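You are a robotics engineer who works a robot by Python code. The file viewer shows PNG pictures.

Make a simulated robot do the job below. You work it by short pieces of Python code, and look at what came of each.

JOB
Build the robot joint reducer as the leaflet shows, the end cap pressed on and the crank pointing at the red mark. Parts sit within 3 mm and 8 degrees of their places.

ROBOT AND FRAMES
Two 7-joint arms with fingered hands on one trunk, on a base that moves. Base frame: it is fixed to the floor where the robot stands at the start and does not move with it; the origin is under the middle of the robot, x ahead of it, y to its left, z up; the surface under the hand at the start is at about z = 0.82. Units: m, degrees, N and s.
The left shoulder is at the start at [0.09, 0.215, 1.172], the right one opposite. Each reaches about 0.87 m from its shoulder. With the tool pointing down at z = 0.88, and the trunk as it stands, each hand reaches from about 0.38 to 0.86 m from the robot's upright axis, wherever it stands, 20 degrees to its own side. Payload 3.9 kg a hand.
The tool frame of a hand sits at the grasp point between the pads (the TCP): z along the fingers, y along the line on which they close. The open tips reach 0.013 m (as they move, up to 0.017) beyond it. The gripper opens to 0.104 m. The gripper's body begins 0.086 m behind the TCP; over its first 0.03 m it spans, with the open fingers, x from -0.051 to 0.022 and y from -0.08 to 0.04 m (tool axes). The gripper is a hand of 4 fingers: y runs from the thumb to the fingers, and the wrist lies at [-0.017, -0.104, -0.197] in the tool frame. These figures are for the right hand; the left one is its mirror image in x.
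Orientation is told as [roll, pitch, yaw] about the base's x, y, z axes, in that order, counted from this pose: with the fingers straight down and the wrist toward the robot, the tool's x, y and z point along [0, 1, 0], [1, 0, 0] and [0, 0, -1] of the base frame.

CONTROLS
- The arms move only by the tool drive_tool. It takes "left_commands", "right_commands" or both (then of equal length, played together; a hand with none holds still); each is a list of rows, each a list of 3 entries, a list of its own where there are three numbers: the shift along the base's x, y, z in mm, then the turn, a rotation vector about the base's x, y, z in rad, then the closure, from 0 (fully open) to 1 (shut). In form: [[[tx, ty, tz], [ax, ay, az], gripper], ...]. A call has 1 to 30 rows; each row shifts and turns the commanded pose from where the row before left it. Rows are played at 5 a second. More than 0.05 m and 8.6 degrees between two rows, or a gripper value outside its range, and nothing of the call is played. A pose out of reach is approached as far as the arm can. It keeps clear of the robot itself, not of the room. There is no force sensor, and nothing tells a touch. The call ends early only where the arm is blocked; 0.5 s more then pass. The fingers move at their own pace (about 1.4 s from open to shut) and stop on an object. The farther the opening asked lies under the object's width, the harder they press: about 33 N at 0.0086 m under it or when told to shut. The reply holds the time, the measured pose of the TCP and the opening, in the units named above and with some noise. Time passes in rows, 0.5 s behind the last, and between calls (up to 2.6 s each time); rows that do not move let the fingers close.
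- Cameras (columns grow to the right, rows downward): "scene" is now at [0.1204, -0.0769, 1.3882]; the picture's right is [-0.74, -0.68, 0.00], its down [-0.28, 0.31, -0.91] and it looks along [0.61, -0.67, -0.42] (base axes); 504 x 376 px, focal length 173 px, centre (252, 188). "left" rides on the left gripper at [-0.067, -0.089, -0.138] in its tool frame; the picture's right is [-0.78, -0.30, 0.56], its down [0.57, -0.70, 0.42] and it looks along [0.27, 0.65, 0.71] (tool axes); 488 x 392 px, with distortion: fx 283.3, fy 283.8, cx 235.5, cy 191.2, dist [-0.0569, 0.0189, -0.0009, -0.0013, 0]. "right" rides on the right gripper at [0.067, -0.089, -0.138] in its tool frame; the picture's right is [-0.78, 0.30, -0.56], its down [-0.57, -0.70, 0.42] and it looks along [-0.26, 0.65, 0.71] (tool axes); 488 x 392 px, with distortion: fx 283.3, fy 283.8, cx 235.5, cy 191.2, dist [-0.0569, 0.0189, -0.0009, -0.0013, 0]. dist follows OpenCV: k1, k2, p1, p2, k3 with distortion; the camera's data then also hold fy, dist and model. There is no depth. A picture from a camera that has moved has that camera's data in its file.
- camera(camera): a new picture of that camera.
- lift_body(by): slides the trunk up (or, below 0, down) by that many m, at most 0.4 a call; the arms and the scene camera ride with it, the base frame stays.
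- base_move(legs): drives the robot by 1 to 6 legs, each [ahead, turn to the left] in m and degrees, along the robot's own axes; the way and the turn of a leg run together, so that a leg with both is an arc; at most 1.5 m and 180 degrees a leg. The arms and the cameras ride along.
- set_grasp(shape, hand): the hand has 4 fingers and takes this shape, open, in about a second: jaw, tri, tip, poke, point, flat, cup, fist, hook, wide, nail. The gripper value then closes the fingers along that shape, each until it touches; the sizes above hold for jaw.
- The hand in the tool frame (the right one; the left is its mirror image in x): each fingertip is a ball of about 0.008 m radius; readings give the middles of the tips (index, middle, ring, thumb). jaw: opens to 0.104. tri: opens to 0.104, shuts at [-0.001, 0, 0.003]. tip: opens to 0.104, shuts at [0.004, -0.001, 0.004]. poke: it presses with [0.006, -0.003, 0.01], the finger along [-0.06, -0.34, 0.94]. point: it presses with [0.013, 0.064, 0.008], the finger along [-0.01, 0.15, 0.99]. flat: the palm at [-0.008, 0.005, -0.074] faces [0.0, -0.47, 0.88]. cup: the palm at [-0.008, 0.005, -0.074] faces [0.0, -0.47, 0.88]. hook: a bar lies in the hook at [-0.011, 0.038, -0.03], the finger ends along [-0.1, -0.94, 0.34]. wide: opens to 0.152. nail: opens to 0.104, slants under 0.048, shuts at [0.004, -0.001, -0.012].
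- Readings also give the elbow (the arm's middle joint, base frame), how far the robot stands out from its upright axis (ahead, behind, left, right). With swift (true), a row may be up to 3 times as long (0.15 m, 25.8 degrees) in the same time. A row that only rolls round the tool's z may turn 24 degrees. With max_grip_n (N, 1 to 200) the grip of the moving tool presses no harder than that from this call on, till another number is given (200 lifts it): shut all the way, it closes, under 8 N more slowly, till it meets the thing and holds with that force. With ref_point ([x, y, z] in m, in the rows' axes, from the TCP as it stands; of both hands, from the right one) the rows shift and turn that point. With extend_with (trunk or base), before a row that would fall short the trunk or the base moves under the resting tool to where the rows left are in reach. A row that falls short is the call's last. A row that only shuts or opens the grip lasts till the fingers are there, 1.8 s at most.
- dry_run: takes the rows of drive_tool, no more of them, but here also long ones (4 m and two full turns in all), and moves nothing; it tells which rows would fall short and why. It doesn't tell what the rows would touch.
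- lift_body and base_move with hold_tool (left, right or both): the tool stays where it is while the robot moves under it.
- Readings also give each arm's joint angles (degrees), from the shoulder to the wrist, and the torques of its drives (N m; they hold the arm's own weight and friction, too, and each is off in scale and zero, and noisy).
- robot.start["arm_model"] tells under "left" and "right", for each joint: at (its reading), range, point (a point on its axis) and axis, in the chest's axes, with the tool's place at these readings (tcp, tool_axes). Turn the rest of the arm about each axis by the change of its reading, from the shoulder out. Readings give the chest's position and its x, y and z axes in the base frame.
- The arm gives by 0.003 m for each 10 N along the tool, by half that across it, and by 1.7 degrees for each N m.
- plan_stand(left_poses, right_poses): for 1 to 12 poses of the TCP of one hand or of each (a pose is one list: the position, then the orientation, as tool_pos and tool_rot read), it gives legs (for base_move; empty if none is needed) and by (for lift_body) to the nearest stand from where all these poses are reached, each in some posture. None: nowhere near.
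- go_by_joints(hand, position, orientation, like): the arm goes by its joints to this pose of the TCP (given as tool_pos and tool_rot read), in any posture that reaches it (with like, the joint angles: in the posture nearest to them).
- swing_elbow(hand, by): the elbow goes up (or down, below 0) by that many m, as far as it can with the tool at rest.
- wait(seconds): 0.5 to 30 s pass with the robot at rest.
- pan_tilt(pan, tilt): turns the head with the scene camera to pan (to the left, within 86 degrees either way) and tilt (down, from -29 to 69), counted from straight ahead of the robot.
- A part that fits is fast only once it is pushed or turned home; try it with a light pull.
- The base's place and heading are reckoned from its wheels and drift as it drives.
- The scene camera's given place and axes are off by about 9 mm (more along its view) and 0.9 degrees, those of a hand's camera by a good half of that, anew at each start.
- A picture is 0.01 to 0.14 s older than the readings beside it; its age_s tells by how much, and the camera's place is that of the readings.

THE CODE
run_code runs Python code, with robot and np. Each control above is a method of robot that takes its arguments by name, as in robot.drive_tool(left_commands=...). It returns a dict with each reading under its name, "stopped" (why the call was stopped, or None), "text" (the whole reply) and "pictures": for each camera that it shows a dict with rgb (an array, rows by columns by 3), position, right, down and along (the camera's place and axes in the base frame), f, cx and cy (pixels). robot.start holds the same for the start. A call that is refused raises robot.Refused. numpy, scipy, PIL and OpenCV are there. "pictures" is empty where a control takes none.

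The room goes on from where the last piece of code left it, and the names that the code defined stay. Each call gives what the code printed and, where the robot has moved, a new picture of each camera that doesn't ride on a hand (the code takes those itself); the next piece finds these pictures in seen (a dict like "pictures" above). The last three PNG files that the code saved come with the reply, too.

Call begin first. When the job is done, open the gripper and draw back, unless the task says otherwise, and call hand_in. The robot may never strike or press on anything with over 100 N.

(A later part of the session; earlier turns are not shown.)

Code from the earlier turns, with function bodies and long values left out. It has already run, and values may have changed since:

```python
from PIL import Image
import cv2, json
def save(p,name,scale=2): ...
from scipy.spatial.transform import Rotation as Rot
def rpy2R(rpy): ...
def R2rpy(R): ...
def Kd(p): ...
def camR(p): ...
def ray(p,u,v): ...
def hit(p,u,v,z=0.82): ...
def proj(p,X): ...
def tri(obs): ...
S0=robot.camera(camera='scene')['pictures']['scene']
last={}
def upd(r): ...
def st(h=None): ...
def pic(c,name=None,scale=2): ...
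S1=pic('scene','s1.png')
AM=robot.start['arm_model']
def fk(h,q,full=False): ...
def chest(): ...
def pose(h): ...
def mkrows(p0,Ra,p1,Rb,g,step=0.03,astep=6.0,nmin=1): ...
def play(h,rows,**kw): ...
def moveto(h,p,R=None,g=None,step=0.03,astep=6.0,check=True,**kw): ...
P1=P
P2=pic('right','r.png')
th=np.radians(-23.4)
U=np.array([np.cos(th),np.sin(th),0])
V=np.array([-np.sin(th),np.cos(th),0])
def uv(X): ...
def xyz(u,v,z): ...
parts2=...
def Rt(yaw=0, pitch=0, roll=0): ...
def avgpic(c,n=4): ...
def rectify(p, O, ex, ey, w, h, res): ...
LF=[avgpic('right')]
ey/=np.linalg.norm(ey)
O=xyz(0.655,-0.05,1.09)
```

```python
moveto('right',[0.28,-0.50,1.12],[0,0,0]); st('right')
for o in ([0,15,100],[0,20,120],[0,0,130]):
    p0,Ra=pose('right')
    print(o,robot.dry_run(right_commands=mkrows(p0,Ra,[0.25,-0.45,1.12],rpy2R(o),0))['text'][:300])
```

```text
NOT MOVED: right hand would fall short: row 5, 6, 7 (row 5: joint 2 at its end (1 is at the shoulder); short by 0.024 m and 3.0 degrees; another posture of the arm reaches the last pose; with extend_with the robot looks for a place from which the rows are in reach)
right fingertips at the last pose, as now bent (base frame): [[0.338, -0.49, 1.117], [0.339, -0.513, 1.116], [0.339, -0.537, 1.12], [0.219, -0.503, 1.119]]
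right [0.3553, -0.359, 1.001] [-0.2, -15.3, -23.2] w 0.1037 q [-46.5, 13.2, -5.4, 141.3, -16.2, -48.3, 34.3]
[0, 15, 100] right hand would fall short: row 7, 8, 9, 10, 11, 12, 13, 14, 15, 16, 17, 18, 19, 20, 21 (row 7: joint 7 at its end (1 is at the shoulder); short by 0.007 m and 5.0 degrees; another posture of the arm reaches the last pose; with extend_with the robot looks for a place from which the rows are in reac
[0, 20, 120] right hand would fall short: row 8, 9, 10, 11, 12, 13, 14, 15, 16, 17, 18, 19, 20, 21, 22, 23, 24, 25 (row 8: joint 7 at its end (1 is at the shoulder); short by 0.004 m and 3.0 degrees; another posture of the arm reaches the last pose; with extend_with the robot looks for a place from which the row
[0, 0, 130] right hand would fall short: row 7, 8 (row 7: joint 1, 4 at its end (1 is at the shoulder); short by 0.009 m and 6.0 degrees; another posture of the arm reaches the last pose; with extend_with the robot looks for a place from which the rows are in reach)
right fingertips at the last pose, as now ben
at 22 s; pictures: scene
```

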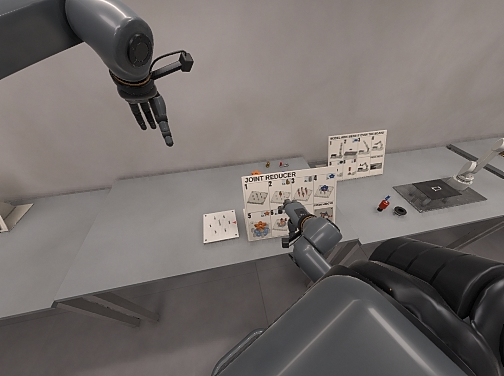

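```python
def fkfast_setup(h):
    m=AM[h]; A=np.array(m['axis'],float); A/=np.linalg.norm(A,axis=1)[:,None]
    Ks=[np.array([[0,-a[2],a[1]],[a[2],0,-a[0]],[-a[1],a[0],0]]) for a in A]
    return A,np.array(m['point'],float),Ks,[K@K for K in Ks],np.radians(m['at']),np.array(m['tcp']),np.array(m['tool_axes']).T,np.radians(np.array(m['range']))
FKS={h:fkfast_setup(h) for h in ['left','right']}
def fkj(h,q):
    A,Pp,Ks,K2,at,tcp,TA,_=FKS[h]; R=np.eye(3); t=np.zeros(3); pts=np.zeros((7,3)); ax=np.zeros((7,3))
    for i in range(7):
        pts[i]=R@Pp[i]+t; ax[i]=R@A[i]; d=q[i]-at[i]
        Ri=np.eye(3)+np.sin(d)*Ks[i]+(1-np.cos(d))*K2[i]
        t=t+R@(Pp[i]-Ri@Pp[i]); R=R@Ri
    T=R@tcp+t
    J=np.vstack([np.cross(ax,T-pts).T,ax.T])
    return T,R@TA,pts,J
def ik(h,p,R,q0,iters=60,margin=3):
    # p,R in chest frame
    lim=FKS[h][7]; lo=lim[:,0]+np.radians(margin); hi=lim[:,1]-np.radians(margin); q=np.clip(np.radians(q0),lo,hi)
    W=np.array([1,1,1,.3,.3,.3])
    for _ in range(iters):
        T,RT,pts,J=fkj(h,q)
        e=np.r_[p-T,cv2.Rodrigues(R@RT.T)[0][:,0]]*W
        if np.linalg.norm(e)<2e-4: return np.degrees(q),pts
        Jw=J*W[:,None]
        for k in range(2):
            dq=Jw.T@np.linalg.solve(Jw@Jw.T+1e-4*np.eye(6),e)
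            bad=((q<=lo+1e-9)&(dq<0))|((q>=hi-1e-9)&(dq>0))
            if not bad.any(): break
            Jw=Jw*(~bad)
        n=np.abs(dq).max()
        if n>0.4: dq*=0.4/n
        q=np.clip(q+dq,lo,hi)
    return None,None
def tochest(p,R):
    c,C=chest(); return C.T@(np.array(p)-c),C.T@R
moveto('right',xyz(0.47,-0.47,1.0),Rt(0,-15)); st('right')
moveto('right',xyz(0.45,-0.52,1.15),Rt(0,-5)); st('right')
rng=np.random.default_rng(0)
def iks(h,p,R,n=30,chestframe=False):
    pc,Rc=(p,R) if chestframe else tochest(p,R); lim=np.array(AM[h]['range']); out=[]
    for _ in range(n):
        q,pts=ik(h,pc,Rc,rng.uniform(lim[:,0]*0.8,lim[:,1]*0.8))
        if q is not None: out.append((q,pts))
    return out
for q,pts in iks('right',[0.22,-0.45,1.15],rpy2R([0,10,110]),12): print(q.round(0),pts[3])
```

```text
right [0.2441, -0.6203, 0.9996] [0.3, -15.0, -23.4] w 0.1037 q [-66.5, 41.5, 32.7, 120.5, 54.7, -19.4, 8.7]
right [0.2065, -0.6566, 1.1502] [-0.1, -5.0, -23.4] w 0.1037 q [-52.9, 36.4, 66.8, 123.5, 75.4, -69.0, -6.0]
[-60.  68.  55. 113. -70. 104.  63.] [-0.0807 -0.4775 -0.0128]
[-52.  64.  52. 114. -74. 109.  65.] [-0.0762 -0.4752 -0.0453]
[-58.  67.  54. 113. -71. 105.  64.] [-0.0801 -0.4772 -0.0189]
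[123.  20. 116. 135.  50.  81. -44.] [ 0.3357 -0.2083  0.1811]
[ -61.   66.   64.  133.  119. -103.  -97.] [-0.0901 -0.4726 -0.0106]
at 26 s; pictures: scene
```

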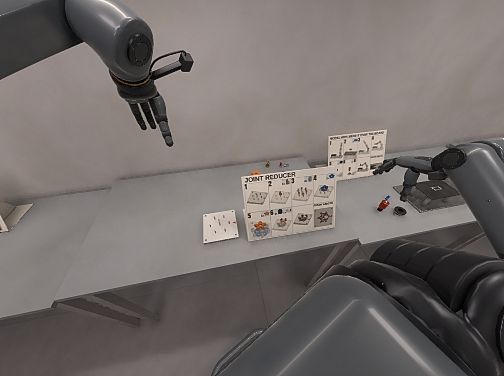

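```python
moveto('right',[0.18,-0.60,1.2],[0,5,30]); st('right')
moveto('right',[0.20,-0.50,1.2],[0,5,105]); st('right')
PB=pic('right','r.png')
```

```text
right [0.1797, -0.5991, 1.2018] [0.0, 5.2, 30.3] w 0.1037 q [-48.8, 48.8, 77.7, 114.0, 105.5, -102.8, -48.1]
right [0.2016, -0.4993, 1.1991] [0.2, 4.8, 104.9] w 0.1037 q [-57.6, 65.5, 71.0, 120.8, 126.3, -115.3, -96.4]
at 31 s; pictures: scene, r.png
```

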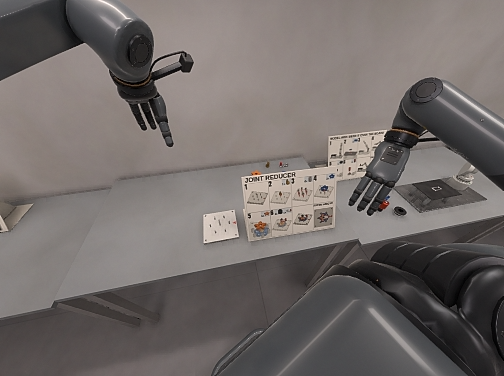

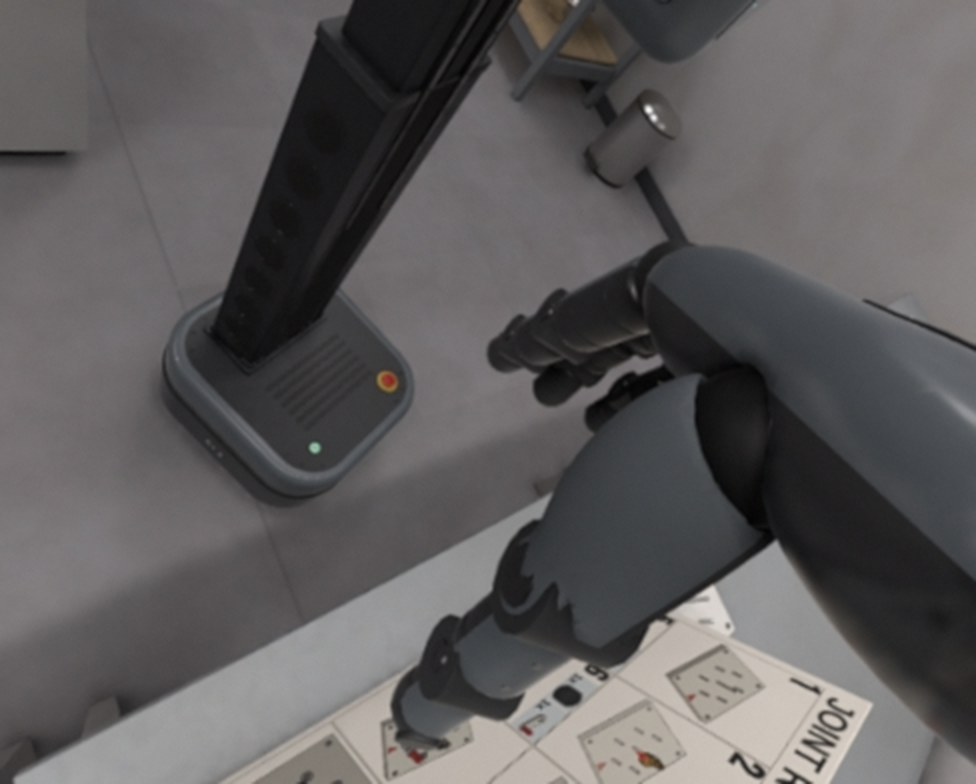

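```python
print(tri([(PB,387/2,380/2),(S0,450/2,725/2)]))
print(tri([(PB,315/2,448/2),(S0,552/2,702/2)]))
for z in (0.2,0.25,0.3):
    print(z,[hit(PB,a/2,b/2,z) for a,b in [(252,372),(325,317),(203,330),(413,385),(310,495),(168,365)]])
# column front-right edge up in the picture, and chest bottom
def hitplane(p,u,v,n,d):
    r=ray(p,u,v); o=np.array(p['position']); n=np.array(n,float); return o+r*(d-o@n)/(r@n)
for a,b in [(392,105),(440,10),(490,62),(680,62),(760,5),(600,5)]:
    print((a,b),[hitplane(PB,a/2,b/2,[0,1,0],y) for y in (-0.08,0,0.08)])
```

```text
(array([0.1576, 0.0981, 0.3023]), [array([-0.1, -0.1]), array([-0. , -0.2])])
(array([ 0.1581, -0.127 ,  0.294 ]), [array([-0.8, -0.8]), array([-0.3, -1.3])])
0.2 [array([-0.044 , -0.0716,  0.2   ]), array([-0.0488,  0.1564,  0.2   ]), array([-0.173 , -0.0877,  0.2   ]), array([0.2098, 0.2122, 0.2   ]), array([ 0.2271, -0.1636,  0.2   ]), array([-0.1509, -0.1908,  0.2   ])]
0.25 [array([-0.0352, -0.0943,  0.25  ]), array([-0.0398,  0.1237,  0.25  ]), array([-0.1586, -0.1097,  0.25  ]), array([0.2075, 0.177 , 0.25  ]), array([ 0.224 , -0.1823,  0.25  ]), array([-0.1375, -0.2083,  0.25  ])]
0.3 [array([-0.0264, -0.1171,  0.3   ]), array([-0.0308,  0.0911,  0.3   ]), array([-0.1441, -0.1317,  0.3   ]), array([0.2052, 0.1419, 0.3   ]), array([ 0.221, -0.201,  0.3  ]), array([-0.124 , -0.2258,  0.3   ])]
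(392, 105) [array([-0.0609, -0.08  ,  0.942 ]), array([-0.095 ,  0.    ,  0.8791]), array([-0.1291,  0.08  ,  0.8162])]
(440, 10) [array([-0.0667, -0.08  ,  1.0578]), array([-0.1018,  0.    ,  1.013 ]), array([-0.1368,  0.08  ,  0.9682])]
(490, 62) [array([ 0.0004, -0.08  ,  1.0622]), array([-0.0242,  0.    ,  1.0181]), array([-0.0487,  0.08  ,  0.9739])]
(680, 62) [array([ 0.1247, -0.08  ,  1.1875]), array([0.1196, 0.    , 1.163 ]), array([0.1145, 0.08  , 1.1385])]
(760, 5) [array([ 0.1356, -0.08  ,  1.2513]), array([0.1322, 0.    , 1.2368]), array([0.1288, 0.08  , 1.2223])]
(600, 5) [array([ 0.0469, -0.08  ,  1.168 ]), array([0.0297, 0.    , 1.1404]), array([0.0124, 0.08  , 1.1129])]
at 31 s; pictures: none, as the robot has not moved
```

```python
import time,datetime
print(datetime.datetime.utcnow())
moveto('right',[0.18,-0.60,1.25],[0,5,30]); moveto('right',[0.30,-0.52,1.30],[0,0,0]); st('right')
A=[]
for i in range(12):
    p=pic('right'); A.append(np.r_[last['right_tool_pos'],last['right_tool_rot'],p['position'],last['robot x, y, heading'],last['chest position'],last['time']])
A=np.array(A); print(A.std(0)); print(A[:4]); print(A[-1])
T,RT=pose('right'); print(RT.T@(p['position']-T), RT.T@camR(p))
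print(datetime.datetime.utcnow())
```

```text
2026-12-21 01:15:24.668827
right [0.3013, -0.519, 1.3006] [-0.3, 0.1, 0.3] w 0.1037 q [-47.5, 60.5, 81.0, 130.4, 97.3, -89.0, 3.8]
[0. 0. 0. 0. 0. 0. 0. 0. 0. 0. 0. 0. 0. 0. 0. 0.]
[[ 0.3013 -0.519   1.3006 -0.3     0.1     0.3     0.211  -0.4528  1.4382 -0.0024  0.0011  0.      0.002   0.0008  1.3463 36.1   ]
 [ 0.3013 -0.519   1.3006 -0.3     0.1     0.3     0.211  -0.4528  1.4382 -0.0024  0.0011  0.      0.002   0.0008  1.3463 36.1   ]
 [ 0.3013 -0.519   1.3006 -0.3     0.1     0.3     0.211  -0.4528  1.4382 -0.0024  0.0011  0.      0.002   0.0008  1.3463 36.1   ]
 [ 0.3013 -0.519   1.3006 -0.3     0.1     0.3     0.211  -0.4528  1.4382 -0.0024  0.0011  0.      0.002   0.0008  1.3463 36.1   ]]
[ 0.3013 -0.519   1.3006 -0.3     0.1     0.3     0.211  -0.4528  1.4382 -0.0024  0.0011  0.      0.002   0.0008  1.3463 36.1   ]
[ 0.066  -0.0902 -0.1378] [[-0.7759 -0.5734 -0.2629]
 [ 0.299  -0.7012  0.6473]
 [-0.5556  0.4236  0.7155]]
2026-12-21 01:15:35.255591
at 36 s; pictures: scene
```

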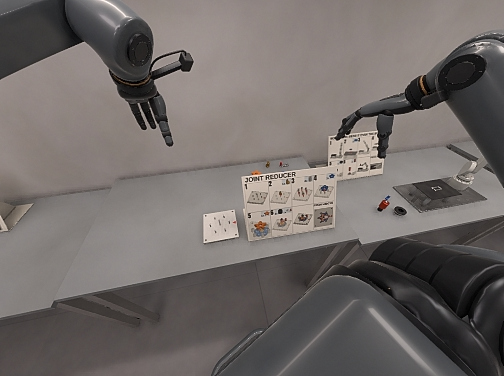

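```python
A=[];ims=[]
for i in range(12):
    upd(robot.wait(seconds=0.5)); a=np.r_[last['right_tool_pos'],last['right_tool_rot']]
    p=pic('right'); ims.append(p['rgb'].astype(float)); T,RT=pose('right')
    A.append(np.r_[last['right_tool_pos'],last['right_tool_rot'],p['position'],p['along'],last['robot x, y, heading'],last['chest position'],last['time']])
A=np.array(A); print(A.std(0)); print(A[:,:12]); print(A[:,12:])
p2=pic('right'); print(np.abs(p2['rgb']-ims[-1]).mean(), np.abs(ims[-2]-ims[-1]).mean())
```

```text
[0.0005 0.0003 0.0007 0.     0.     0.     0.0001 0.0003 0.0003 0.0004 0.001  0.     0.     0.     0.     0.0001 0.0001 0.     1.7588]
[[ 0.3011 -0.519   1.3004 -0.3     0.2     0.3     0.2103 -0.4523  1.4377  0.6455 -0.2657 -0.716 ]
 [ 0.3013 -0.5194  1.3001 -0.3     0.2     0.3     0.2104 -0.4528  1.4375  0.6457 -0.2653 -0.716 ]
 [ 0.2997 -0.5186  1.2983 -0.3     0.2     0.3     0.2107 -0.4535  1.4383  0.6466 -0.2629 -0.716 ]
 [ 0.2998 -0.5185  1.2984 -0.3     0.2     0.3     0.2107 -0.4534  1.4384  0.6466 -0.2629 -0.716 ]
 [ 0.2998 -0.5185  1.2984 -0.3     0.2     0.3     0.2107 -0.4534  1.4384  0.6466 -0.263  -0.716 ]
 [ 0.2998 -0.5185  1.2983 -0.3     0.2     0.3     0.2107 -0.4534  1.4383  0.6466 -0.263  -0.716 ]
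 [ 0.2998 -0.5185  1.2983 -0.3     0.2     0.3     0.2107 -0.4534  1.4383  0.6466 -0.263  -0.716 ]
 [ 0.2998 -0.5185  1.2983 -0.3     0.2     0.3     0.2107 -0.4534  1.4383  0.6466 -0.263  -0.716 ]
 [ 0.2998 -0.5185  1.2984 -0.3     0.2     0.3     0.2107 -0.4534  1.4384  0.6466 -0.263  -0.716 ]
 [ 0.2998 -0.5185  1.2983 -0.3     0.2     0.3     0.2107 -0.4534  1.4383  0.6466 -0.2629 -0.716 ]
 [ 0.2998 -0.5185  1.2983 -0.3     0.2     0.3     0.2107 -0.4534  1.4383  0.6466 -0.2629 -0.716 ]
 [ 0.2998 -0.5185  1.2983 -0.3     0.2     0.3     0.2107 -0.4534  1.4383  0.6466 -0.263  -0.716 ]]
[[-0.0024  0.0011  0.      0.0019  0.0007  1.3463 36.6   ]
 [-0.0024  0.0011  0.      0.0017  0.0004  1.3463 37.1   ]
 [-0.0024  0.0011  0.      0.0017  0.0003  1.3463 37.6   ]
 [-0.0024  0.0011  0.      0.0017  0.0003  1.3463 38.1   ]
 [-0.0024  0.0011  0.      0.0018  0.0004  1.3463 38.6   ]
 [-0.0024  0.0011  0.      0.0018  0.0004  1.3463 39.1   ]
 [-0.0024  0.0011  0.      0.0018  0.0004  1.3463 39.6   ]
 [-0.0024  0.0011  0.      0.0018  0.0004  1.3463 40.1   ]
 [-0.0024  0.0011  0.      0.0018  0.0004  1.3463 40.6   ]
 [-0.0024  0.0011  0.      0.0017  0.0004  1.3463 41.2   ]
 [-0.0024  0.0011  0.      0.0017  0.0004  1.3463 41.7   ]
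 [-0.0024  0.0011  0.      0.0018  0.0004  1.3463 42.2   ]]
13.804015766142523 8.548411885245901
at 42 s; pictures: scene
```

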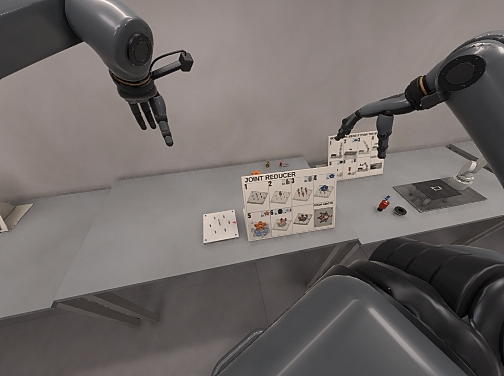

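```python
# everything in the table frame (u,v,z)
def leafdist(P):
    a=np.array([0.52,0.82]); b=np.array([0.66,1.097]); d=b-a
    q=P[:,[0,2]]-a; t=np.clip(q@d/(d@d),0,1); e=np.linalg.norm(q-t[:,None]*d,axis=1)
    dv=np.maximum(0,np.maximum(-0.48-P[:,1],P[:,1]+0.055))
    return np.hypot(e,dv)
def armspheres(h,pts,T,RT):
    s=1 if h=='right' else -1
    P=[];r=[]
    for t in np.linspace(0,1,6): P.append(pts[1]+(pts[3]-pts[1])*t); r.append(0.06)
    for t in np.linspace(0,1,5): P.append(pts[4]+(pts[5]-pts[4])*t); r.append(0.047)
    for x,y,z,rr in [(-0.017,-0.07,-0.15,0.045),(-0.015,-0.03,-0.11,0.04),(0.067,-0.089,-0.138,0.025),(-0.013,0.02,-0.08,0.04),(-0.013,0.04,-0.04,0.035),(0,-0.045,-0.05,0.02)]:
        P.append(T+RT@np.array([s*x,y,z])); r.append(rr)
    return np.array(P),np.array(r)
def Rz(a): return Rot.from_euler('z',a,degrees=True).as_matrix()
def clearance(h,q,c,C):
    T,RT,pts,_=fkj(h,np.radians(q)); P,r=armspheres(h,pts,T,RT)
    d=np.maximum(0,np.maximum(np.array([-0.15,-0.15,-0.19])-P[5:],P[5:]-np.array([0.14,0.15,0.3])))
    selfc=(np.linalg.norm(d,axis=1)-r[5:]).min()
    W=P@C.T+c
    return (leafdist(W)-r).min(),selfc,(W[:,2]-r-0.82)[:11].min()
seeds={'right':[[54,77,-25,81,75,-95,22],[-12,60,65,128,84,-110,10],[90,40,50,70,100,-80,-60],[40,30,0,90,30,-60,0],[70,60,20,80,90,-80,-50],[20,70,20,90,90,-80,-60],[60,60,20,80,-90,80,120]],
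       'left':[[54,77,25,81,-75,-95,-22],[106,32,-68,70,-106,86,-120]]}
print(AM['left']['at'],AM['right']['at'])
# mirror map between arms
qr=np.array([54,77,-25,81,75,-95,22.]); T,RT,pts,_=fkj('right',np.radians(qr)); print(T,pts[3],pts[5])
import itertools
for sg in itertools.product([1,-1],repeat=4):
    ql=qr*np.array([1,1,sg[0],1,sg[1],sg[2],sg[3]]); T2,_,p2,_=fkj('left',np.radians(ql))
    if np.linalg.norm(T2*[1,-1,1]-T)<0.02: print(sg,T2)
```

```text
[106.56, 32.62, -68.67, 69.67, -106.03, 85.83, -120.36] [-12.03, 60.0, 64.86, 128.45, 84.26, -110.87, 9.71]
[ 0.599  -0.4848 -0.0535] [ 0.2288 -0.4738  0.0135] [ 0.5475 -0.4911  0.1635]
(1, 1, 1, 1) [ 0.5989  0.4852 -0.0537]
at 42 s; pictures: none, as the robot has not moved
```

```python
targets={n:uv(hit(P2,a/2,b/2,0.838)) for n,(a,b) in parts2.items() if not n.startswith('stand')}
targets['plate']=np.array([0.622,0.072,0.87]); targets['pinL']=np.array([0.622,0.117,0.85]); targets['pinR']=np.array([0.622,0.027,0.85])
def best(h,stand,X,yaws,zs=(1.25,1.33,1.41),sd=None):
    out={}
    C=Rz(stand[2])
    for yaw in yaws:
        R=rpy2R([0,0,yaw]); b=None
        for zc in zs:
            c=np.array([stand[0],stand[1],zc])
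            for s in (sd or seeds[h][:5:2]):
                q,pts=ik(h,C.T@(X-c),C.T@R,s,iters=30,margin=5)
                if q is None: continue
                cl=clearance(h,q,c,C); sc=min(cl[0],cl[1]+0.02,cl[2])
                if b is None or sc>b[0]: b=(sc,zc,q)
        out[yaw]=b
    return out
t0=time.time()
for stand in [(0.33,0.0,0),(0.33,0.1,0),(0.33,-0.05,20),(0.33,-0.15,30)]:
    print(stand)
    for n in ['r1','r2','r5','r6','cap','cam','crankhole','blue','pinL','pinR']:
        o=best('right',stand,targets[n],[-30,0,30,60,90])
        print('  ',n,' '.join(f"{y}:{b[0]*1000:.0f}@{b[1]}" if b else f"{y}:--" for y,b in o.items()))
print(time.time()-t0)
```

```text
(0.33, 0.0, 0)
   r1 -30:-24@1.41 0:-24@1.33 30:-21@1.41 60:-14@1.41 90:14@1.41
   r2 -30:-27@1.41 0:-32@1.41 30:-25@1.41 60:-23@1.25 90:-23@1.25
   r5 -30:-15@1.25 0:-8@1.41 30:-1@1.25 60:-6@1.25 90:--
   r6 -30:-26@1.25 0:8@1.25 30:34@1.25 60:21@1.25 90:--
   cap -30:-32@1.41 0:-36@1.33 30:-9@1.25 60:4@1.25 90:-2@1.25
   cam -30:23@1.41 0:31@1.41 30:16@1.33 60:-24@1.25 90:--
   crankhole -30:-6@1.33 0:-1@1.25 30:-3@1.25 60:-- 90:--
   blue -30:-24@1.25 0:-23@1.41 30:-9@1.41 60:29@1.41 90:24@1.33
   pinL -30:53@1.41 0:85@1.41 30:81@1.41 60:39@1.33 90:19@1.33
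   pinR -30:39@1.41 0:27@1.41 30:4@1.33 60:-30@1.33 90:-43@1.41
(0.33, 0.1, 0)
   r1 -30:-23@1.33 0:-24@1.33 30:-20@1.41 60:-14@1.41 90:15@1.41
   r2 -30:-27@1.33 0:-32@1.41 30:-22@1.41 60:-23@1.41 90:-24@1.25
   r5 -30:-12@1.25 0:-8@1.33 30:-- 60:-- 90:--
   r6 -30:-29@1.41 0:-29@1.33 30:-26@1.25 60:-- 90:--
   cap -30:-32@1.33 0:-36@1.33 30:-19@1.25 60:-11@1.25 90:-24@1.25
   cam -30:1@1.33 0:-5@1.33 30:0@1.25 60:-- 90:--
   crankhole -30:14@1.33 0:-9@1.25 30:-- 60:-- 90:--
   blue -30:-21@1.25 0:-19@1.41 30:6@1.41 60:3@1.33 90:--
   pinL -30:83@1.41 0:97@1.41 30:83@1.41 60:39@1.41 90:21@1.41
   pinR -30:39@1.41 0:27@1.41 30:4@1.41 60:-30@1.41 90:-43@1.41
(0.33, -0.05, 20)
   r1 -30:-25@1.33 0:-25@1.25 30:-23@1.41 60:4@1.41 90:33@1.41
   r2 -30:-27@1.41 0:-32@1.33 30:-23@1.41 60:-22@1.33 90:-11@1.41
   r5 -30:-12@1.25 0:12@1.33 30:27@1.41 60:18@1.33 90:-5@1.25
   r6 -30:-23@1.33 0:11@1.33 30:39@1.33 60:40@1.25 90:20@1.33
   cap -30:-32@1.25 0:-36@1.25 30:-10@1.33 60:3@1.41 90:1@1.25
   cam -30:21@1.41 0:11@1.41 30:61@1.41 60:17@1.33 90:-9@1.25
   crankhole -30:22@1.41 0:20@1.41 30:70@1.41 60:39@1.33 90:--
   blue -30:-27@1.25 0:-26@1.41 30:15@1.41 60:32@1.41 90:56@1.41
   pinL -30:61@1.33 0:78@1.41 30:64@1.33 60:24@1.33 90:-20@1.25
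   pinR -30:39@1.41 0:27@1.41 30:4@1.33 60:-30@1.41 90:-43@1.41
(0.33, -0.15, 30)
   r1 -30:-17@1.41 0:-27@1.33 30:-19@1.33 60:1@1.41 90:60@1.41
   r2 -30:-27@1.41 0:-35@1.41 30:-24@1.41 60:-15@1.25 90:11@1.41
   r5 -30:23@1.41 0:34@1.33 30:97@1.41 60:73@1.41 90:60@1.33
   r6 -30:-6@1.25 0:26@1.33 30:78@1.41 60:75@1.41 90:73@1.41
   cap -30:-32@1.25 0:-36@1.33 30:-9@1.41 60:14@1.33 90:26@1.41
   cam -30:46@1.41 0:28@1.41 30:56@1.41 60:82@1.41 90:40@1.33
   crankhole -30:28@1.25 0:27@1.25 30:94@1.41 60:83@1.41 90:51@1.33
   blue -30:-9@1.41 0:-18@1.25 30:-0@1.33 60:65@1.41 90:61@1.41
   pinL -30:42@1.41 0:39@1.41 30:33@1.41 60:-1@1.41 90:-25@1.41
   pinR -30:39@1.33 0:27@1.41 30:4@1.41 60:-30@1.41 90:-43@1.25
15.817283868789673
at 42 s; pictures: none, as the robot has not moved
```

```python
moveto('left',[0.45,0.25,1.33],[0,0,0]); st()
def base(): 
    x,y,hd=last['robot x, y, heading']; return np.r_[uv(np.array([x,y,0]))[:2],hd-np.degrees(th)]
r=upd(robot.base_move(legs=[[0,-23.4],[0.2,0]])); print(base()); st()
upd(robot.pan_tilt(pan=-10,tilt=55))
S2=pic('scene','s.png')
```

```text
left [0.4502, 0.2531, 1.3323] [0.0, -0.2, 0.0] w 0.1038 q [83.0, 112.4, -56.6, 123.4, -81.0, 71.5, -143.1]
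right [0.3002, -0.5185, 1.2982] [-0.3, 0.2, 0.3] w 0.1037 q [-47.6, 60.4, 80.9, 130.5, 97.2, -89.0, 3.8]
[ 0.2013 -0.0036 -0.3   ]
left [0.6993, -0.0314, 1.3312] [-0.1, -0.2, -23.9] w 0.1038 q [82.9, 112.3, -56.6, 123.3, -81.1, 71.5, -143.1]
right [0.2491, -0.6774, 1.299] [-0.4, 0.4, -23.6] w 0.1037 q [-47.5, 60.5, 80.9, 130.5, 97.2, -89.1, 3.8]
at 50 s; pictures: scene, s.png
```

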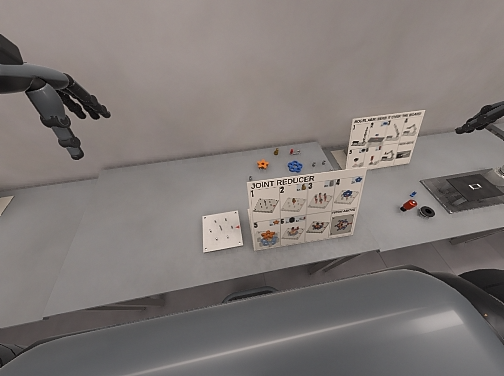

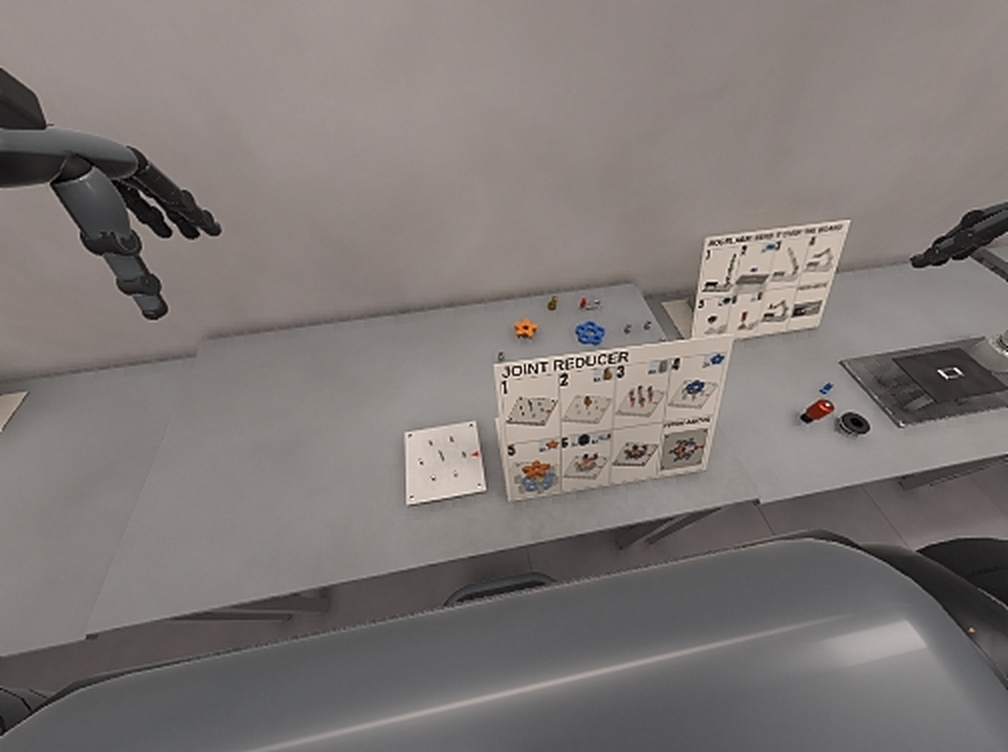

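```python
print([uv(tri([(S1,a/2,b/2),(S2,c/2,d/2)])[0]) for a,b,c,d in [(657,271,707,236),(773,260,850,220),(483,353,493,363),(675,333,734,337)]])
print(uv(hit(S2,694/2,338/2)),uv(hit(S2,818/2,331/2)))
Rth=Rz(np.degrees(th))
def leafdist(P):
    out=[]
    for a,b,v0,v1 in [((0.52,0.82),(0.66,1.097),-0.48,-0.055),((0.86,0.82),(1.0,1.097),-1.1,-0.63)]:
        a=np.array(a);d=np.array(b)-a
        q=P[:,[0,2]]-a; t=np.clip(q@d/(d@d),0,1); e=np.linalg.norm(q-t[:,None]*d,axis=1)
        out.append(np.hypot(e,np.maximum(0,np.maximum(v0-P[:,1],P[:,1]-v1))))
    out.append(1.11-P[:,0])
    return np.min(out,0)
def chestT():
    c,C=chest(); return Rth.T@c,Rth.T@C
def clr(h,q=None):
    c,C=chestT(); return np.round(np.array(clearance(h,np.array(last[h+'_joint angles'] if q is None else q),c,C))*1000)
def predict(h,rows):
    p,R=pose(h); q=np.array(last[h+'_joint angles']); m=np.array([999,999,999.])
    for r in rows:
        p=p+np.array(r[0])/1000; R=Rot.from_rotvec(r[1]).as_matrix()@R
        q2,_=ik(h,*tochest(p,R),q,margin=0)
        if q2 is None: return m,None
        q=q2; m=np.minimum(m,clr(h,q))
    return m,q
def stT(h):
    p,R=pose(h); print(h,'uvz',uv(p),'rpyT',R2rpy(Rth.T@R).round(1),'w',last[h+'_gripper_width'],'q',last[h+'_joint angles'],'clr',clr(h),'chestz',last['chest position'][2])
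def go(h,u,v,z,yaw=0,pitch=0,roll=0,minclr=10,**kw):
    p0,Ra=pose(h); rows=mkrows(p0,Ra,xyz(u,v,z),Rt(yaw,pitch,roll),0)
    m,q=predict(h,rows)
    if m[0]<minclr: print('NOT MOVED: predicted clearance',m,q); return None
    r=moveto(h,xyz(u,v,z),Rt(yaw,pitch,roll),**kw); stT(h); return r
go('left',0.62,0.40,1.25,0)
go('right',0.62,-0.25,1.28,0)
go('right',0.62,0.06,1.22,0)
```

```text
[array([ 0.9939, -0.6476,  1.0354]), array([ 1.0118, -1.0777,  1.0194]), array([ 0.6645, -0.0616,  1.0891]), array([ 0.6439, -0.4766,  1.0902])]
[ 0.8501 -0.6415  0.82  ] [ 0.8108 -0.9924  0.82  ]
NOT MOVED: left hand would fall short: row 6 (row 6: joint 7 at its end (1 is at the shoulder); short by 0.005 m and 0.0 degrees; another posture of the arm reaches the last pose; with extend_with the robot looks for a place from which the rows are in reach)
left fingertips at the last pose, as now bent (base frame): [[0.776, 0.088, 1.248], [0.786, 0.109, 1.247], [0.796, 0.131, 1.251], [0.672, 0.146, 1.25]]
left uvz [0.6531 0.2472 1.3301] rpyT [-0.1 -0.3 -0.5] w 0.1038 q [82.9, 112.3, -56.6, 123.3, -81.1, 71.5, -143.1] clr [382. 187. 484.] chestz 1.3465
NOT MOVED: right hand would fall short: row 5, 6, 7, 8, 9, 10 (row 5: joint 1, 4 at its end (1 is at the shoulder); short by 0.02 m and 0.0 degrees; another posture of the arm reaches the last pose; with extend_with the robot looks for a place from which the rows are in reach)
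right fingertips at the last pose, as now bent (base frame): [[0.529, -0.488, 1.277], [0.521, -0.509, 1.276], [0.511, -0.531, 1.28], [0.415, -0.452, 1.279]]
right uvz [ 0.4961 -0.5221  1.3002] rpyT [-0.3  0.3 -0.1] w 0.1037 q [-47.5, 60.5, 80.9, 130.5, 97.2, -89.1, 3.8] clr [243. 260. 412.] chestz 1.3465
NOT MOVED: right hand would fall short: row 4, 5, 6, 7, 8, 9, 10, 11, 12, 13, 14, 15, 16, 17, 18, 19, 20, 21 (row 4: joint 1, 4 at its end (1 is at the shoulder); short by 0.027 m and 0.0 degrees; another posture of the arm reaches the last pose; with extend_with the robot looks for a place from which the rows are in reach)
right fingertips at the last pose, as now bent (base frame): [[0.651, -0.204, 1.218], [0.643, -0.225, 1.217], [0.633, -0.247, 1.221], [0.537, -0.167, 1.22]]
right uvz [ 0.4961 -0.5221  1.3002] rpyT [-0.3  0.3 -0.1] w 0.1037 q [-47.5, 60.5, 80.9, 130.5, 97.2, -89.1, 3.8] clr [243. 260. 412.] chestz 1.3465
at 50 s; pictures: scene
```

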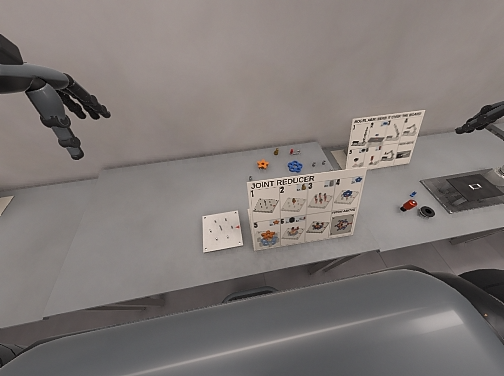

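```python
def margin(h,q):
    lim=np.array(AM[h]['range']); return np.minimum(q-lim[:,0],lim[:,1]-q).min()
def postures(h,u,v,z,yaw=0,pitch=0,roll=0,n=40,show=8):
    S=iks(h,xyz(u,v,z),Rt(yaw,pitch,roll),n); S.sort(key=lambda s:-margin(h,s[0])); c,C=chestT()
    for q,pts in S[:show]: print(q.round(0),'m',round(margin(h,q)),'elbow',(C@pts[3]+c).round(2),'clr',clr(h,q))
    return [s[0] for s in S]
for a in [(0.62,0.06,0.88,0),(0.66,0.06,1.2,0),(0.72,-0.3,1.25,30)]:
    print(a); postures('right',*a)
for a in [(0.62,0.10,0.88,-45),(0.62,0.35,1.1,-45)]:
    print(a); postures('left',*a)
```

```text
(0.62, 0.06, 0.88, 0)
[  60.   25. -107.  105.   14.  -78.  119.] m 37 elbow [ 0.53 -0.28  1.21] clr [ 61. 141. 210.]
[  66.   24. -111.  106.   18.  -76.  124.] m 36 elbow [ 0.55 -0.27  1.24] clr [ 61. 143. 210.]
[ 16.  15. -70.  98. -17. -80.  78.] m 35 elbow [ 0.36 -0.27  1.07] clr [ 61.  83. 177.]
[ 34.  23. -85. 102.  -3. -82.  95.] m 33 elbow [ 0.44 -0.29  1.12] clr [ 61. 104. 210.]
[  5.   7. -61.  96. -26. -76.  66.] m 30 elbow [ 0.31 -0.23  1.06] clr [ 61.  67. 166.]
[  4.   6. -61.  96. -27. -75.  65.] m 29 elbow [ 0.31 -0.23  1.06] clr [ 61.  66. 166.]
[  74.   21. -118.  106.   22.  -73.  131.] m 29 elbow [ 0.56 -0.24  1.27] clr [ 61. 144. 210.]
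[  3.   6. -60.  96. -27. -75.  64.] m 29 elbow [ 0.3  -0.23  1.06] clr [ 61.  64. 166.]
(0.66, 0.06, 1.2, 0)
[ 139.   37. -116.  108.  -86.   52.  -84.] m 31 elbow [ 0.48 -0.22  1.6 ] clr [145.  94. 501.]
[  99.   42.  -75.  110. -113.   86.  -90.] m 29 elbow [ 0.56 -0.3   1.44] clr [145. 167. 489.]
[  92.   40.  -68.  110. -117.   91.  -93.] m 24 elbow [ 0.57 -0.3   1.41] clr [145. 167. 487.]
[ 147.   32. -123.  108.  -78.   44.  -86.] m 23 elbow [ 0.45 -0.2   1.62] clr [145.  59. 503.]
[101.  44. -86. 130.  63. -85. 110.] m 14 elbow [ 0.55 -0.3   1.45] clr [145. 167. 490.]
[ 142.   38. -119.  130.   79.  -50.  121.] m 14 elbow [ 0.47 -0.23  1.61] clr [145.  85. 502.]
[117.  45. -99. 130.  69. -72. 115.] m 14 elbow [ 0.53 -0.29  1.52] clr [145. 158. 495.]
[ 166.   16. -144.  111.  -42.   22. -107.] m 3 elbow [ 0.37 -0.11  1.64] clr [145. -34. 505.]
(0.72, -0.3, 1.25, 30)
[ 20.  99.  -7. 124.  99. -58.  10.] m 20 elbow [ 0.32 -0.51  1.4 ] clr [183. 269. 468.]
[ 23.  54.   9. 124.  71. -97.   7.] m 18 elbow [ 0.39 -0.45  1.21] clr [183. 246. 331.]
[ 58. 108. -48. 127. 105. -50.   8.] m 17 elbow [ 0.31 -0.5   1.45] clr [183. 262. 476.]
[ 59. 108. -50. 127. 105. -50.   8.] m 17 elbow [ 0.31 -0.5   1.45] clr [183. 262. 476.]
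[ 132.  108. -126.  127.  102.  -48.    8.] m 17 elbow [ 0.31 -0.49  1.46] clr [183. 260. 499.]
[-49. 114.  57. 119. 108. -48.   6.] m 17 elbow [ 0.31 -0.49  1.46] clr [183. 256. 473.]
[  24.   49.   10.  124.   68. -101.    6.] m 14 elbow [ 0.4  -0.44  1.2 ] clr [183. 232. 315.]
[131. -11. 126. 105. -77. -87. -94.] m 12 elbow [ 0.5  -0.06  1.5 ] clr [183.  97. 499.]
(0.62, 0.1, 0.88, -45)
[  52.   66. -106.  116.   -5.  -26.   79.] m 28 elbow [0.45 0.45 1.28] clr [117. 175. 210.]
[  64.   63. -119.  114.  -15.  -24.   97.] m 28 elbow [0.48 0.43 1.31] clr [117. 179. 210.]
[ 46.  66. -99. 117.   0. -28.  70.] m 27 elbow [0.44 0.45 1.27] clr [117. 173. 210.]
[ 39.  66. -91. 118.   5. -30.  61.] m 26 elbow [0.42 0.46 1.25] clr [117. 171. 210.]
[ 38.  65. -90. 118.   6. -30.  60.] m 26 elbow [0.42 0.46 1.25] clr [117. 171. 210.]
[-11.  26. -32. 119.  22. -59. -10.] m 25 elbow [0.24 0.33 1.08] clr [117. 100. 195.]
[ 29.  64. -80. 119.  12. -33.  49.] m 25 elbow [0.39 0.46 1.22] clr [117. 164. 210.]
[ 23.  62. -73. 119.  15. -35.  41.] m 25 elbow [0.38 0.45 1.21] clr [117. 159. 210.]
(0.62, 0.35, 1.1, -45)
[-24.  70.  21. 110. -82.  65. 135.] m 34 elbow [0.22 0.49 1.26] clr [353. 250. 381.]
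[ 58. 121. -92. 119. -35.  31. 107.] m 25 elbow [0.26 0.49 1.46] clr [353. 250. 430.]
[ 54. 121. -89. 119. -33.  31. 106.] m 25 elbow [0.26 0.49 1.46] clr [353. 250. 430.]
[ -10.   42.   29.  111. -104.   91.  134.] m 24 elbow [0.25 0.43 1.14] clr [353. 218. 261.]
[ 37. 122. -73. 120. -25.  29. 101.] m 24 elbow [0.27 0.48 1.48] clr [353. 250. 430.]
[-45.  91.  26. 110. -60.  45. 127.] m 21 elbow [0.23 0.51 1.37] clr [353. 250. 430.]
[ 110.   -2.  128.  114.  -68.  -98. -134.] m 17 elbow [0.56 0.12 1.42] clr [323. 160. 430.]
[ 114.    2.  132.  113.  -73.  -93. -136.] m 15 elbow [0.56 0.13 1.45] clr [353. 157. 430.]
at 50 s; pictures: none, as the robot has not moved
```

```python
def goj(h,u,v,z,yaw=0,pitch=0,roll=0,like=None):
    kw={} if like is None else dict(like=list(map(float,like)))
    r=upd(robot.go_by_joints(hand=h,position=list(map(float,xyz(u,v,z))),orientation=list(map(float,R2rpy(Rt(yaw,pitch,roll)))),**kw)); stT(h); return r
goj('left',0.60,0.48,1.15,-20,like=[20,70,-20,110,50,-70,20])
goj('right',0.76,-0.25,1.25,25,like=[65,65,-50,115,70,-80,30])
go('right',0.70,0.06,1.18,20)
```

```text
left uvz [0.6005 0.4802 1.1493] rpyT [ -0.2   0.1 -20.2] w 0.1038 q [-21.2, 50.6, 41.8, 125.5, 77.6, -86.5, -15.2] clr [432. 247. 306.] chestz 1.346
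right uvz [ 0.7589 -0.2497  1.2498] rpyT [-0.1  0.1 25.1] w 0.1037 q [44.1, 85.2, -29.1, 122.4, 82.9, -66.2, 24.6] clr [191. 267. 476.] chestz 1.3499
right uvz [0.6997 0.0599 1.1808] rpyT [-0.1  0.2 19.8] w 0.1037 q [67.4, 38.5, -62.6, 122.9, 44.7, -88.0, 71.3] clr [146. 195. 412.] chestz 1.3458
at 61 s; pictures: scene
```

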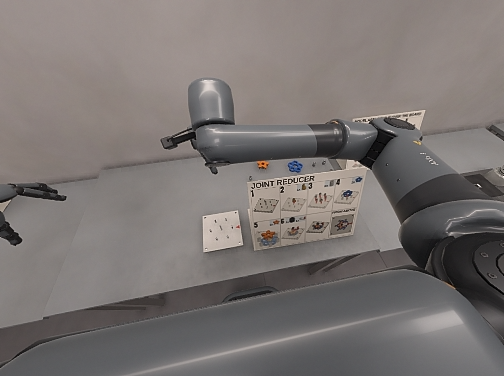

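```python
go('right',0.63,0.08,1.05,10)
go('right',0.62,0.05,0.93,0)
def snap(c,n=4,name=None,scale=2,wait=True):
    if wait: upd(robot.wait(seconds=0.6))
    p=avgpic(c,n)
    if c!='scene': p['q']=np.array(last[c+'_joint angles']); p['chest']=chest(); p['tips']=np.array(last[c+'_fingertips'])
    if name: save(p,name,scale)
    return p
C0=snap('right',name='r.png')
```

```text
right uvz [0.6316 0.0801 1.0501] rpyT [ 0.2 -0.5 10. ] w 0.1037 q [57.3, 30.4, -81.0, 123.3, 21.5, -91.6, 91.7] clr [ 90. 143. 340.] chestz 1.346
right uvz [0.6216 0.0493 0.9287] rpyT [0.2 0.1 0.2] w 0.1037 q [47.6, 29.4, -91.3, 112.5, 8.6, -85.8, 103.1] clr [ 54. 122. 259.] chestz 1.3459
at 64 s; pictures: scene, r.png
```

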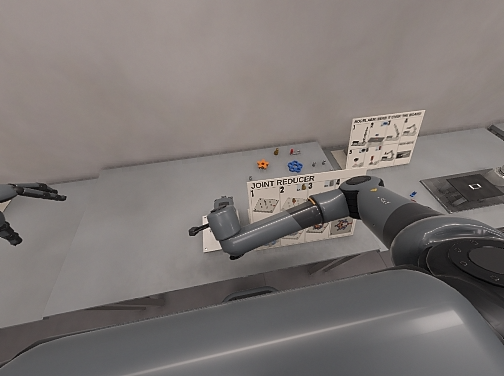

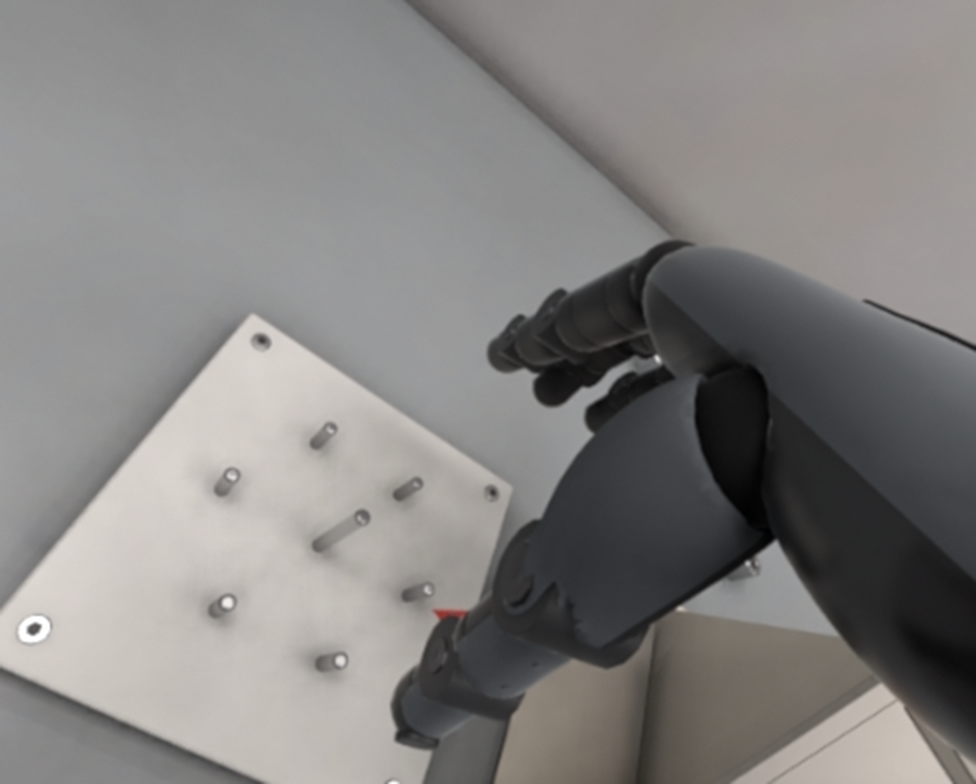

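```python
CAL=[C0]
for a in [(0.59,0.06,0.95,-25,0,0),(0.60,0.10,0.98,-45,0,0),(0.60,0.09,0.98,-10,0,-18),(0.57,0.05,0.97,-5,-15,0),(0.60,0.06,0.99,0,15,0),(0.62,0.09,1.0,25,0,0),(0.60,0.10,1.06,-10,5,12),(0.60,0.05,0.92,-10,5,0)]:
    r=go('right',*a)
    if r is not None: CAL.append(snap('right'))
def montage(ims,name,cols=3,scale=1):
    h,w=ims[0].shape[:2]; rows=(len(ims)+cols-1)//cols; M=np.zeros((rows*h,cols*w,3),np.uint8)
    for i,im in enumerate(ims): M[(i//cols)*h:(i//cols)*h+im.shape[0],(i%cols)*w:(i%cols)*w+im.shape[1]]=im
    im=Image.fromarray(M)
    if scale!=1: im=im.resize((int(im.width*scale),int(im.height*scale)),Image.LANCZOS)
    im.save(name)
montage([p['rgb'] for p in CAL],'m.png')
```

```text
right uvz [0.5887 0.0625 0.9513] rpyT [ -0.3   0.3 -25.2] w 0.1037 q [42.1, 16.7, -86.5, 109.5, 9.9, -110.5, 119.6] clr [ 55.  96. 248.] chestz 1.3456
right uvz [0.6003 0.0969 0.9797] rpyT [  0.1  -0.1 -45.1] w 0.1037 q [63.7, 8.2, -90.1, 101.5, 42.0, -115.5, 150.3] clr [ 80. 126. 308.] chestz 1.3457
right uvz [0.5996 0.0914 0.9811] rpyT [-18.2   0.   -9.9] w 0.1037 q [83.1, 8.7, -102.7, 104.6, 52.4, -100.8, 123.0] clr [105. 117. 306.] chestz 1.3477
right uvz [0.5694 0.0516 0.9701] rpyT [  0.3 -14.6  -4.7] w 0.1037 q [82.2, 17.7, -120.5, 123.9, 21.3, -99.8, 147.0] clr [ 58.  34. 267.] chestz 1.3489
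right uvz [0.5998 0.0575 0.9894] rpyT [-0.3 15.  -0.1] w 0.1038 q [85.9, 32.5, -105.0, 121.7, 50.3, -71.6, 118.2] clr [ 62. 163. 339.] chestz 1.347
right uvz [0.6204 0.0902 1.0002] rpyT [-0.1  0.3 25.1] w 0.1038 q [86.9, 32.4, -111.6, 121.1, 26.0, -61.5, 108.8] clr [ 95. 146. 330.] chestz 1.3513
right uvz [0.6004 0.0978 1.0616] rpyT [12.2  4.7 -9.9] w 0.1038 q [83.3, 32.0, -97.8, 128.6, 38.9, -84.1, 137.2] clr [ 91. 115. 389.] chestz 1.3491
right uvz [0.5984 0.0522 0.9211] rpyT [ -0.1   5.3 -10.3] w 0.1038 q [75.0, 23.9, -111.7, 113.4, 33.1, -80.6, 134.5] clr [ 51. 128. 258.] chestz 1.3531
at 81 s; pictures: scene, m.png
```

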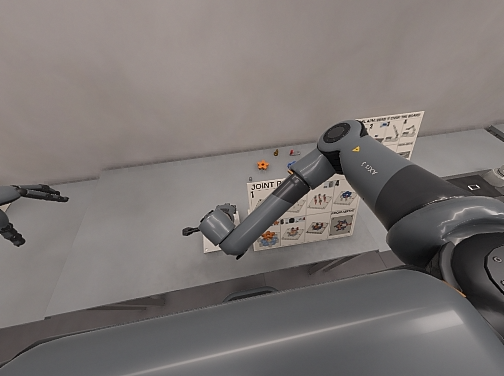

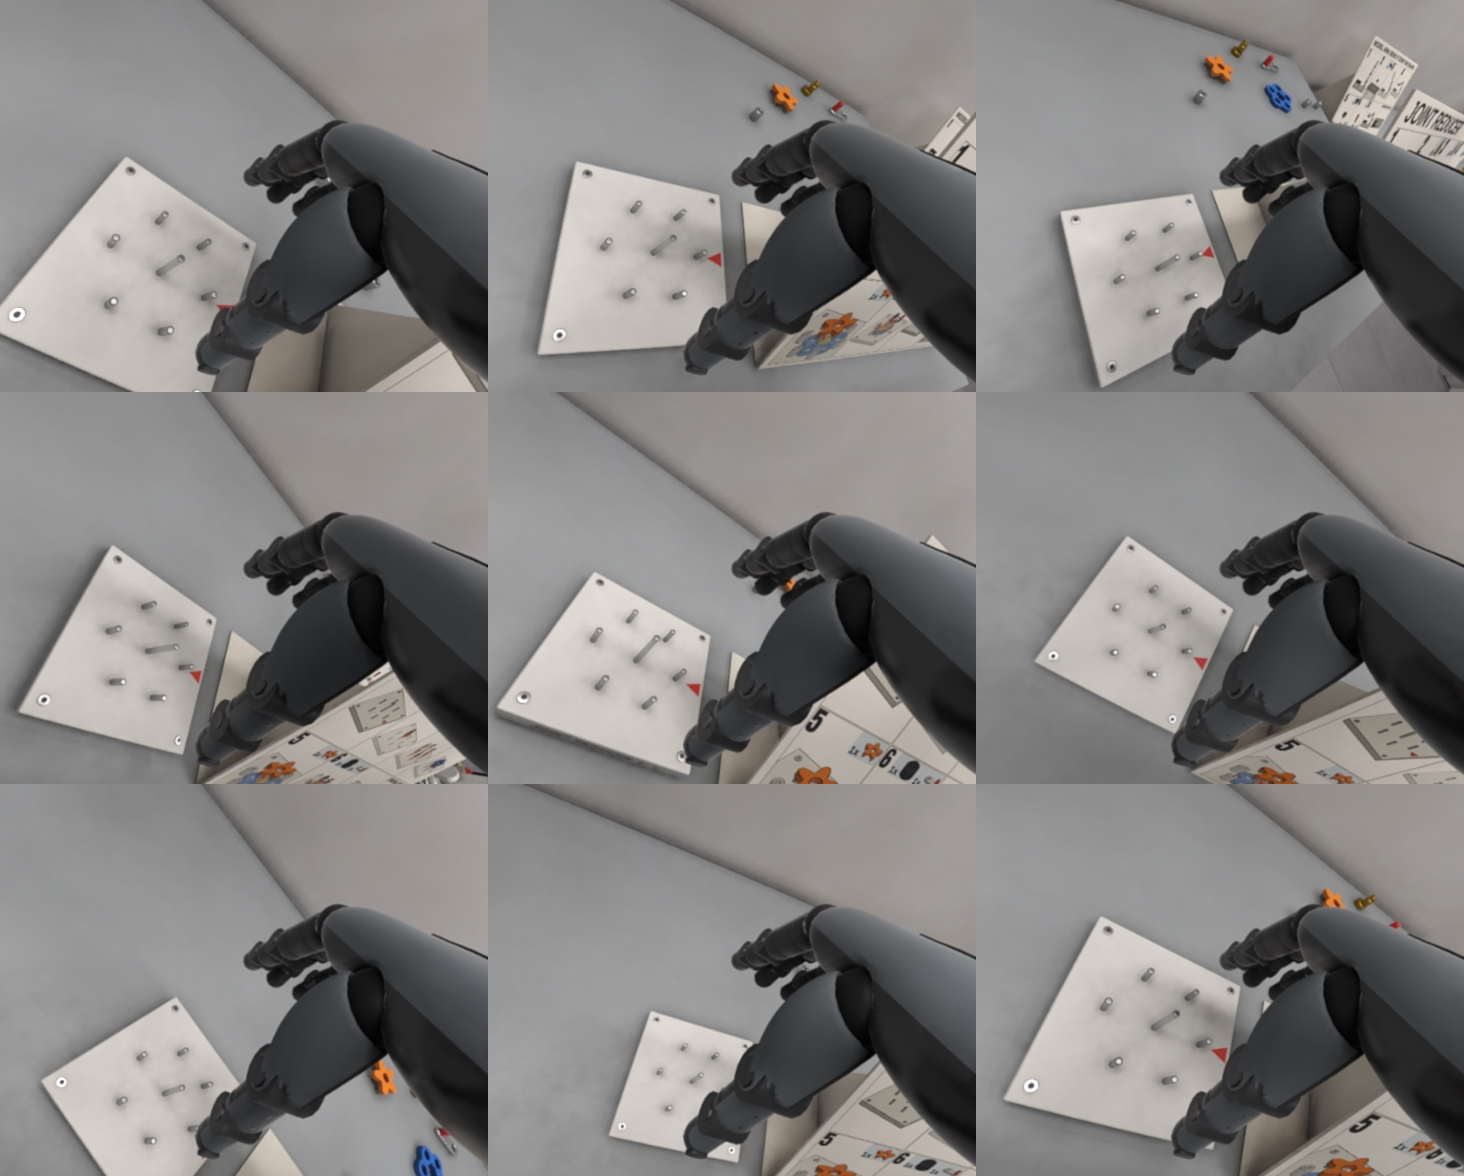

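```python
scr={'BL':{0:(130.5,170.5),1:(99,173),2:(100,218),3:(118,167),4:(111,190),5:(155,155),6:(175,224),7:(168,234),8:(132,146)},
'BR':{0:(245.5,246),1:(224,201),2:(212,201),3:(210,229),4:(214,246),5:(248,219)},
'FL':{0:(17,314),1:(71,335),2:(136,367),3:(44,308),4:(35,305),5:(77,264),6:(61,298),7:(134,342),8:(55,301)},
'FR':{3:(178,349),4:(193,364),5:(197,327),7:(243,366)}}
SP={}
for n,d in scr.items():
    X,e=tri([(CAL[i],*d[i]) for i in d]); SP[n]=X; print(n,uv(X),np.abs(e).max())
pt0=[(165,214.5),(207.5,242),(213.5,295),(170,330.5),(113.5,301.5),(116,237.5),(181,258.5)]
pt3=[(154,211),(186,232),(191,275),(164,306),(122,290),(118,237),(176,255)]
pt4=[(147,220),(185,240),(196,280),(166,306),(117,287),(111,239),(169,246)]
for a,b,c in zip(pt0,pt3,pt4):
    X,e=tri([(CAL[0],*a),(CAL[3],*b),(CAL[4],*c)]); print(uv(X),np.abs(e).max())
for n,(a,b) in dict(cBL=(126,157),cBR=(256,244)).items(): print(n,uv(hit(CAL[0],a,b,SP['BL'][2])))
for p in CAL:
    T,RT=p['tool']; print(RT.T@(p['position']-T), Rot.from_matrix(RT.T@camR(p)).as_rotvec(degrees=True))
def crop(p,X,half=40,scale=8):
    c=proj(p,X)[0]; M=np.array([[scale,0,(half-c[0])*scale],[0,scale,(half-c[1])*scale]],float)
    return cv2.warpAffine(p['rgb'],M,(2*half*scale,2*half*scale),flags=cv2.INTER_CUBIC),M
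montage([crop(CAL[i],xyz(0.615,0.066,0.85),70,5)[0] for i in (0,8)],'m.png',2)
```

```text
BL [0.6839 0.1332 0.8365] 4.4
BR [ 0.6836 -0.002   0.8399] 2.8
FL [0.5467 0.1322 0.8415] 8.0
FR [ 0.5489 -0.007   0.8362] 1.4
[0.6564 0.0868 0.8531] 1.7
[0.6564 0.0416 0.8538] 1.8
[0.6173 0.0181 0.8537] 1.5
[0.5774 0.0419 0.857 ] 1.4
[0.5774 0.0862 0.8528] 1.6
[0.6168 0.109  0.8521] 1.5
[0.6167 0.0645 0.8816] 1.5
cBL [0.6935 0.1443 0.8365]
cBR [ 0.6965 -0.0139  0.8365]
[ 0.067  -0.0889 -0.1377] [-36.1246  46.8475 139.904 ]
[ 0.0657 -0.0898 -0.1365] [-36.0937  46.9462 139.6977]
[ 0.0669 -0.0907 -0.1384] [-36.0048  46.946  139.9152]
[ 0.0668 -0.0878 -0.1367] [-35.9686  47.0676 139.8142]
[ 0.0656 -0.0902 -0.1374] [-36.1657  46.8685 139.8753]
[ 0.067  -0.089  -0.1384] [-35.9768  46.675  139.7423]
[ 0.0657 -0.0904 -0.1374] [-35.7618  47.0929 140.0578]
[ 0.0674 -0.0899 -0.1391] [-36.0447  47.191  139.8234]
[ 0.0663 -0.0889 -0.1352] [-35.9774  47.1544 139.8956]
at 81 s; pictures: m.png
```

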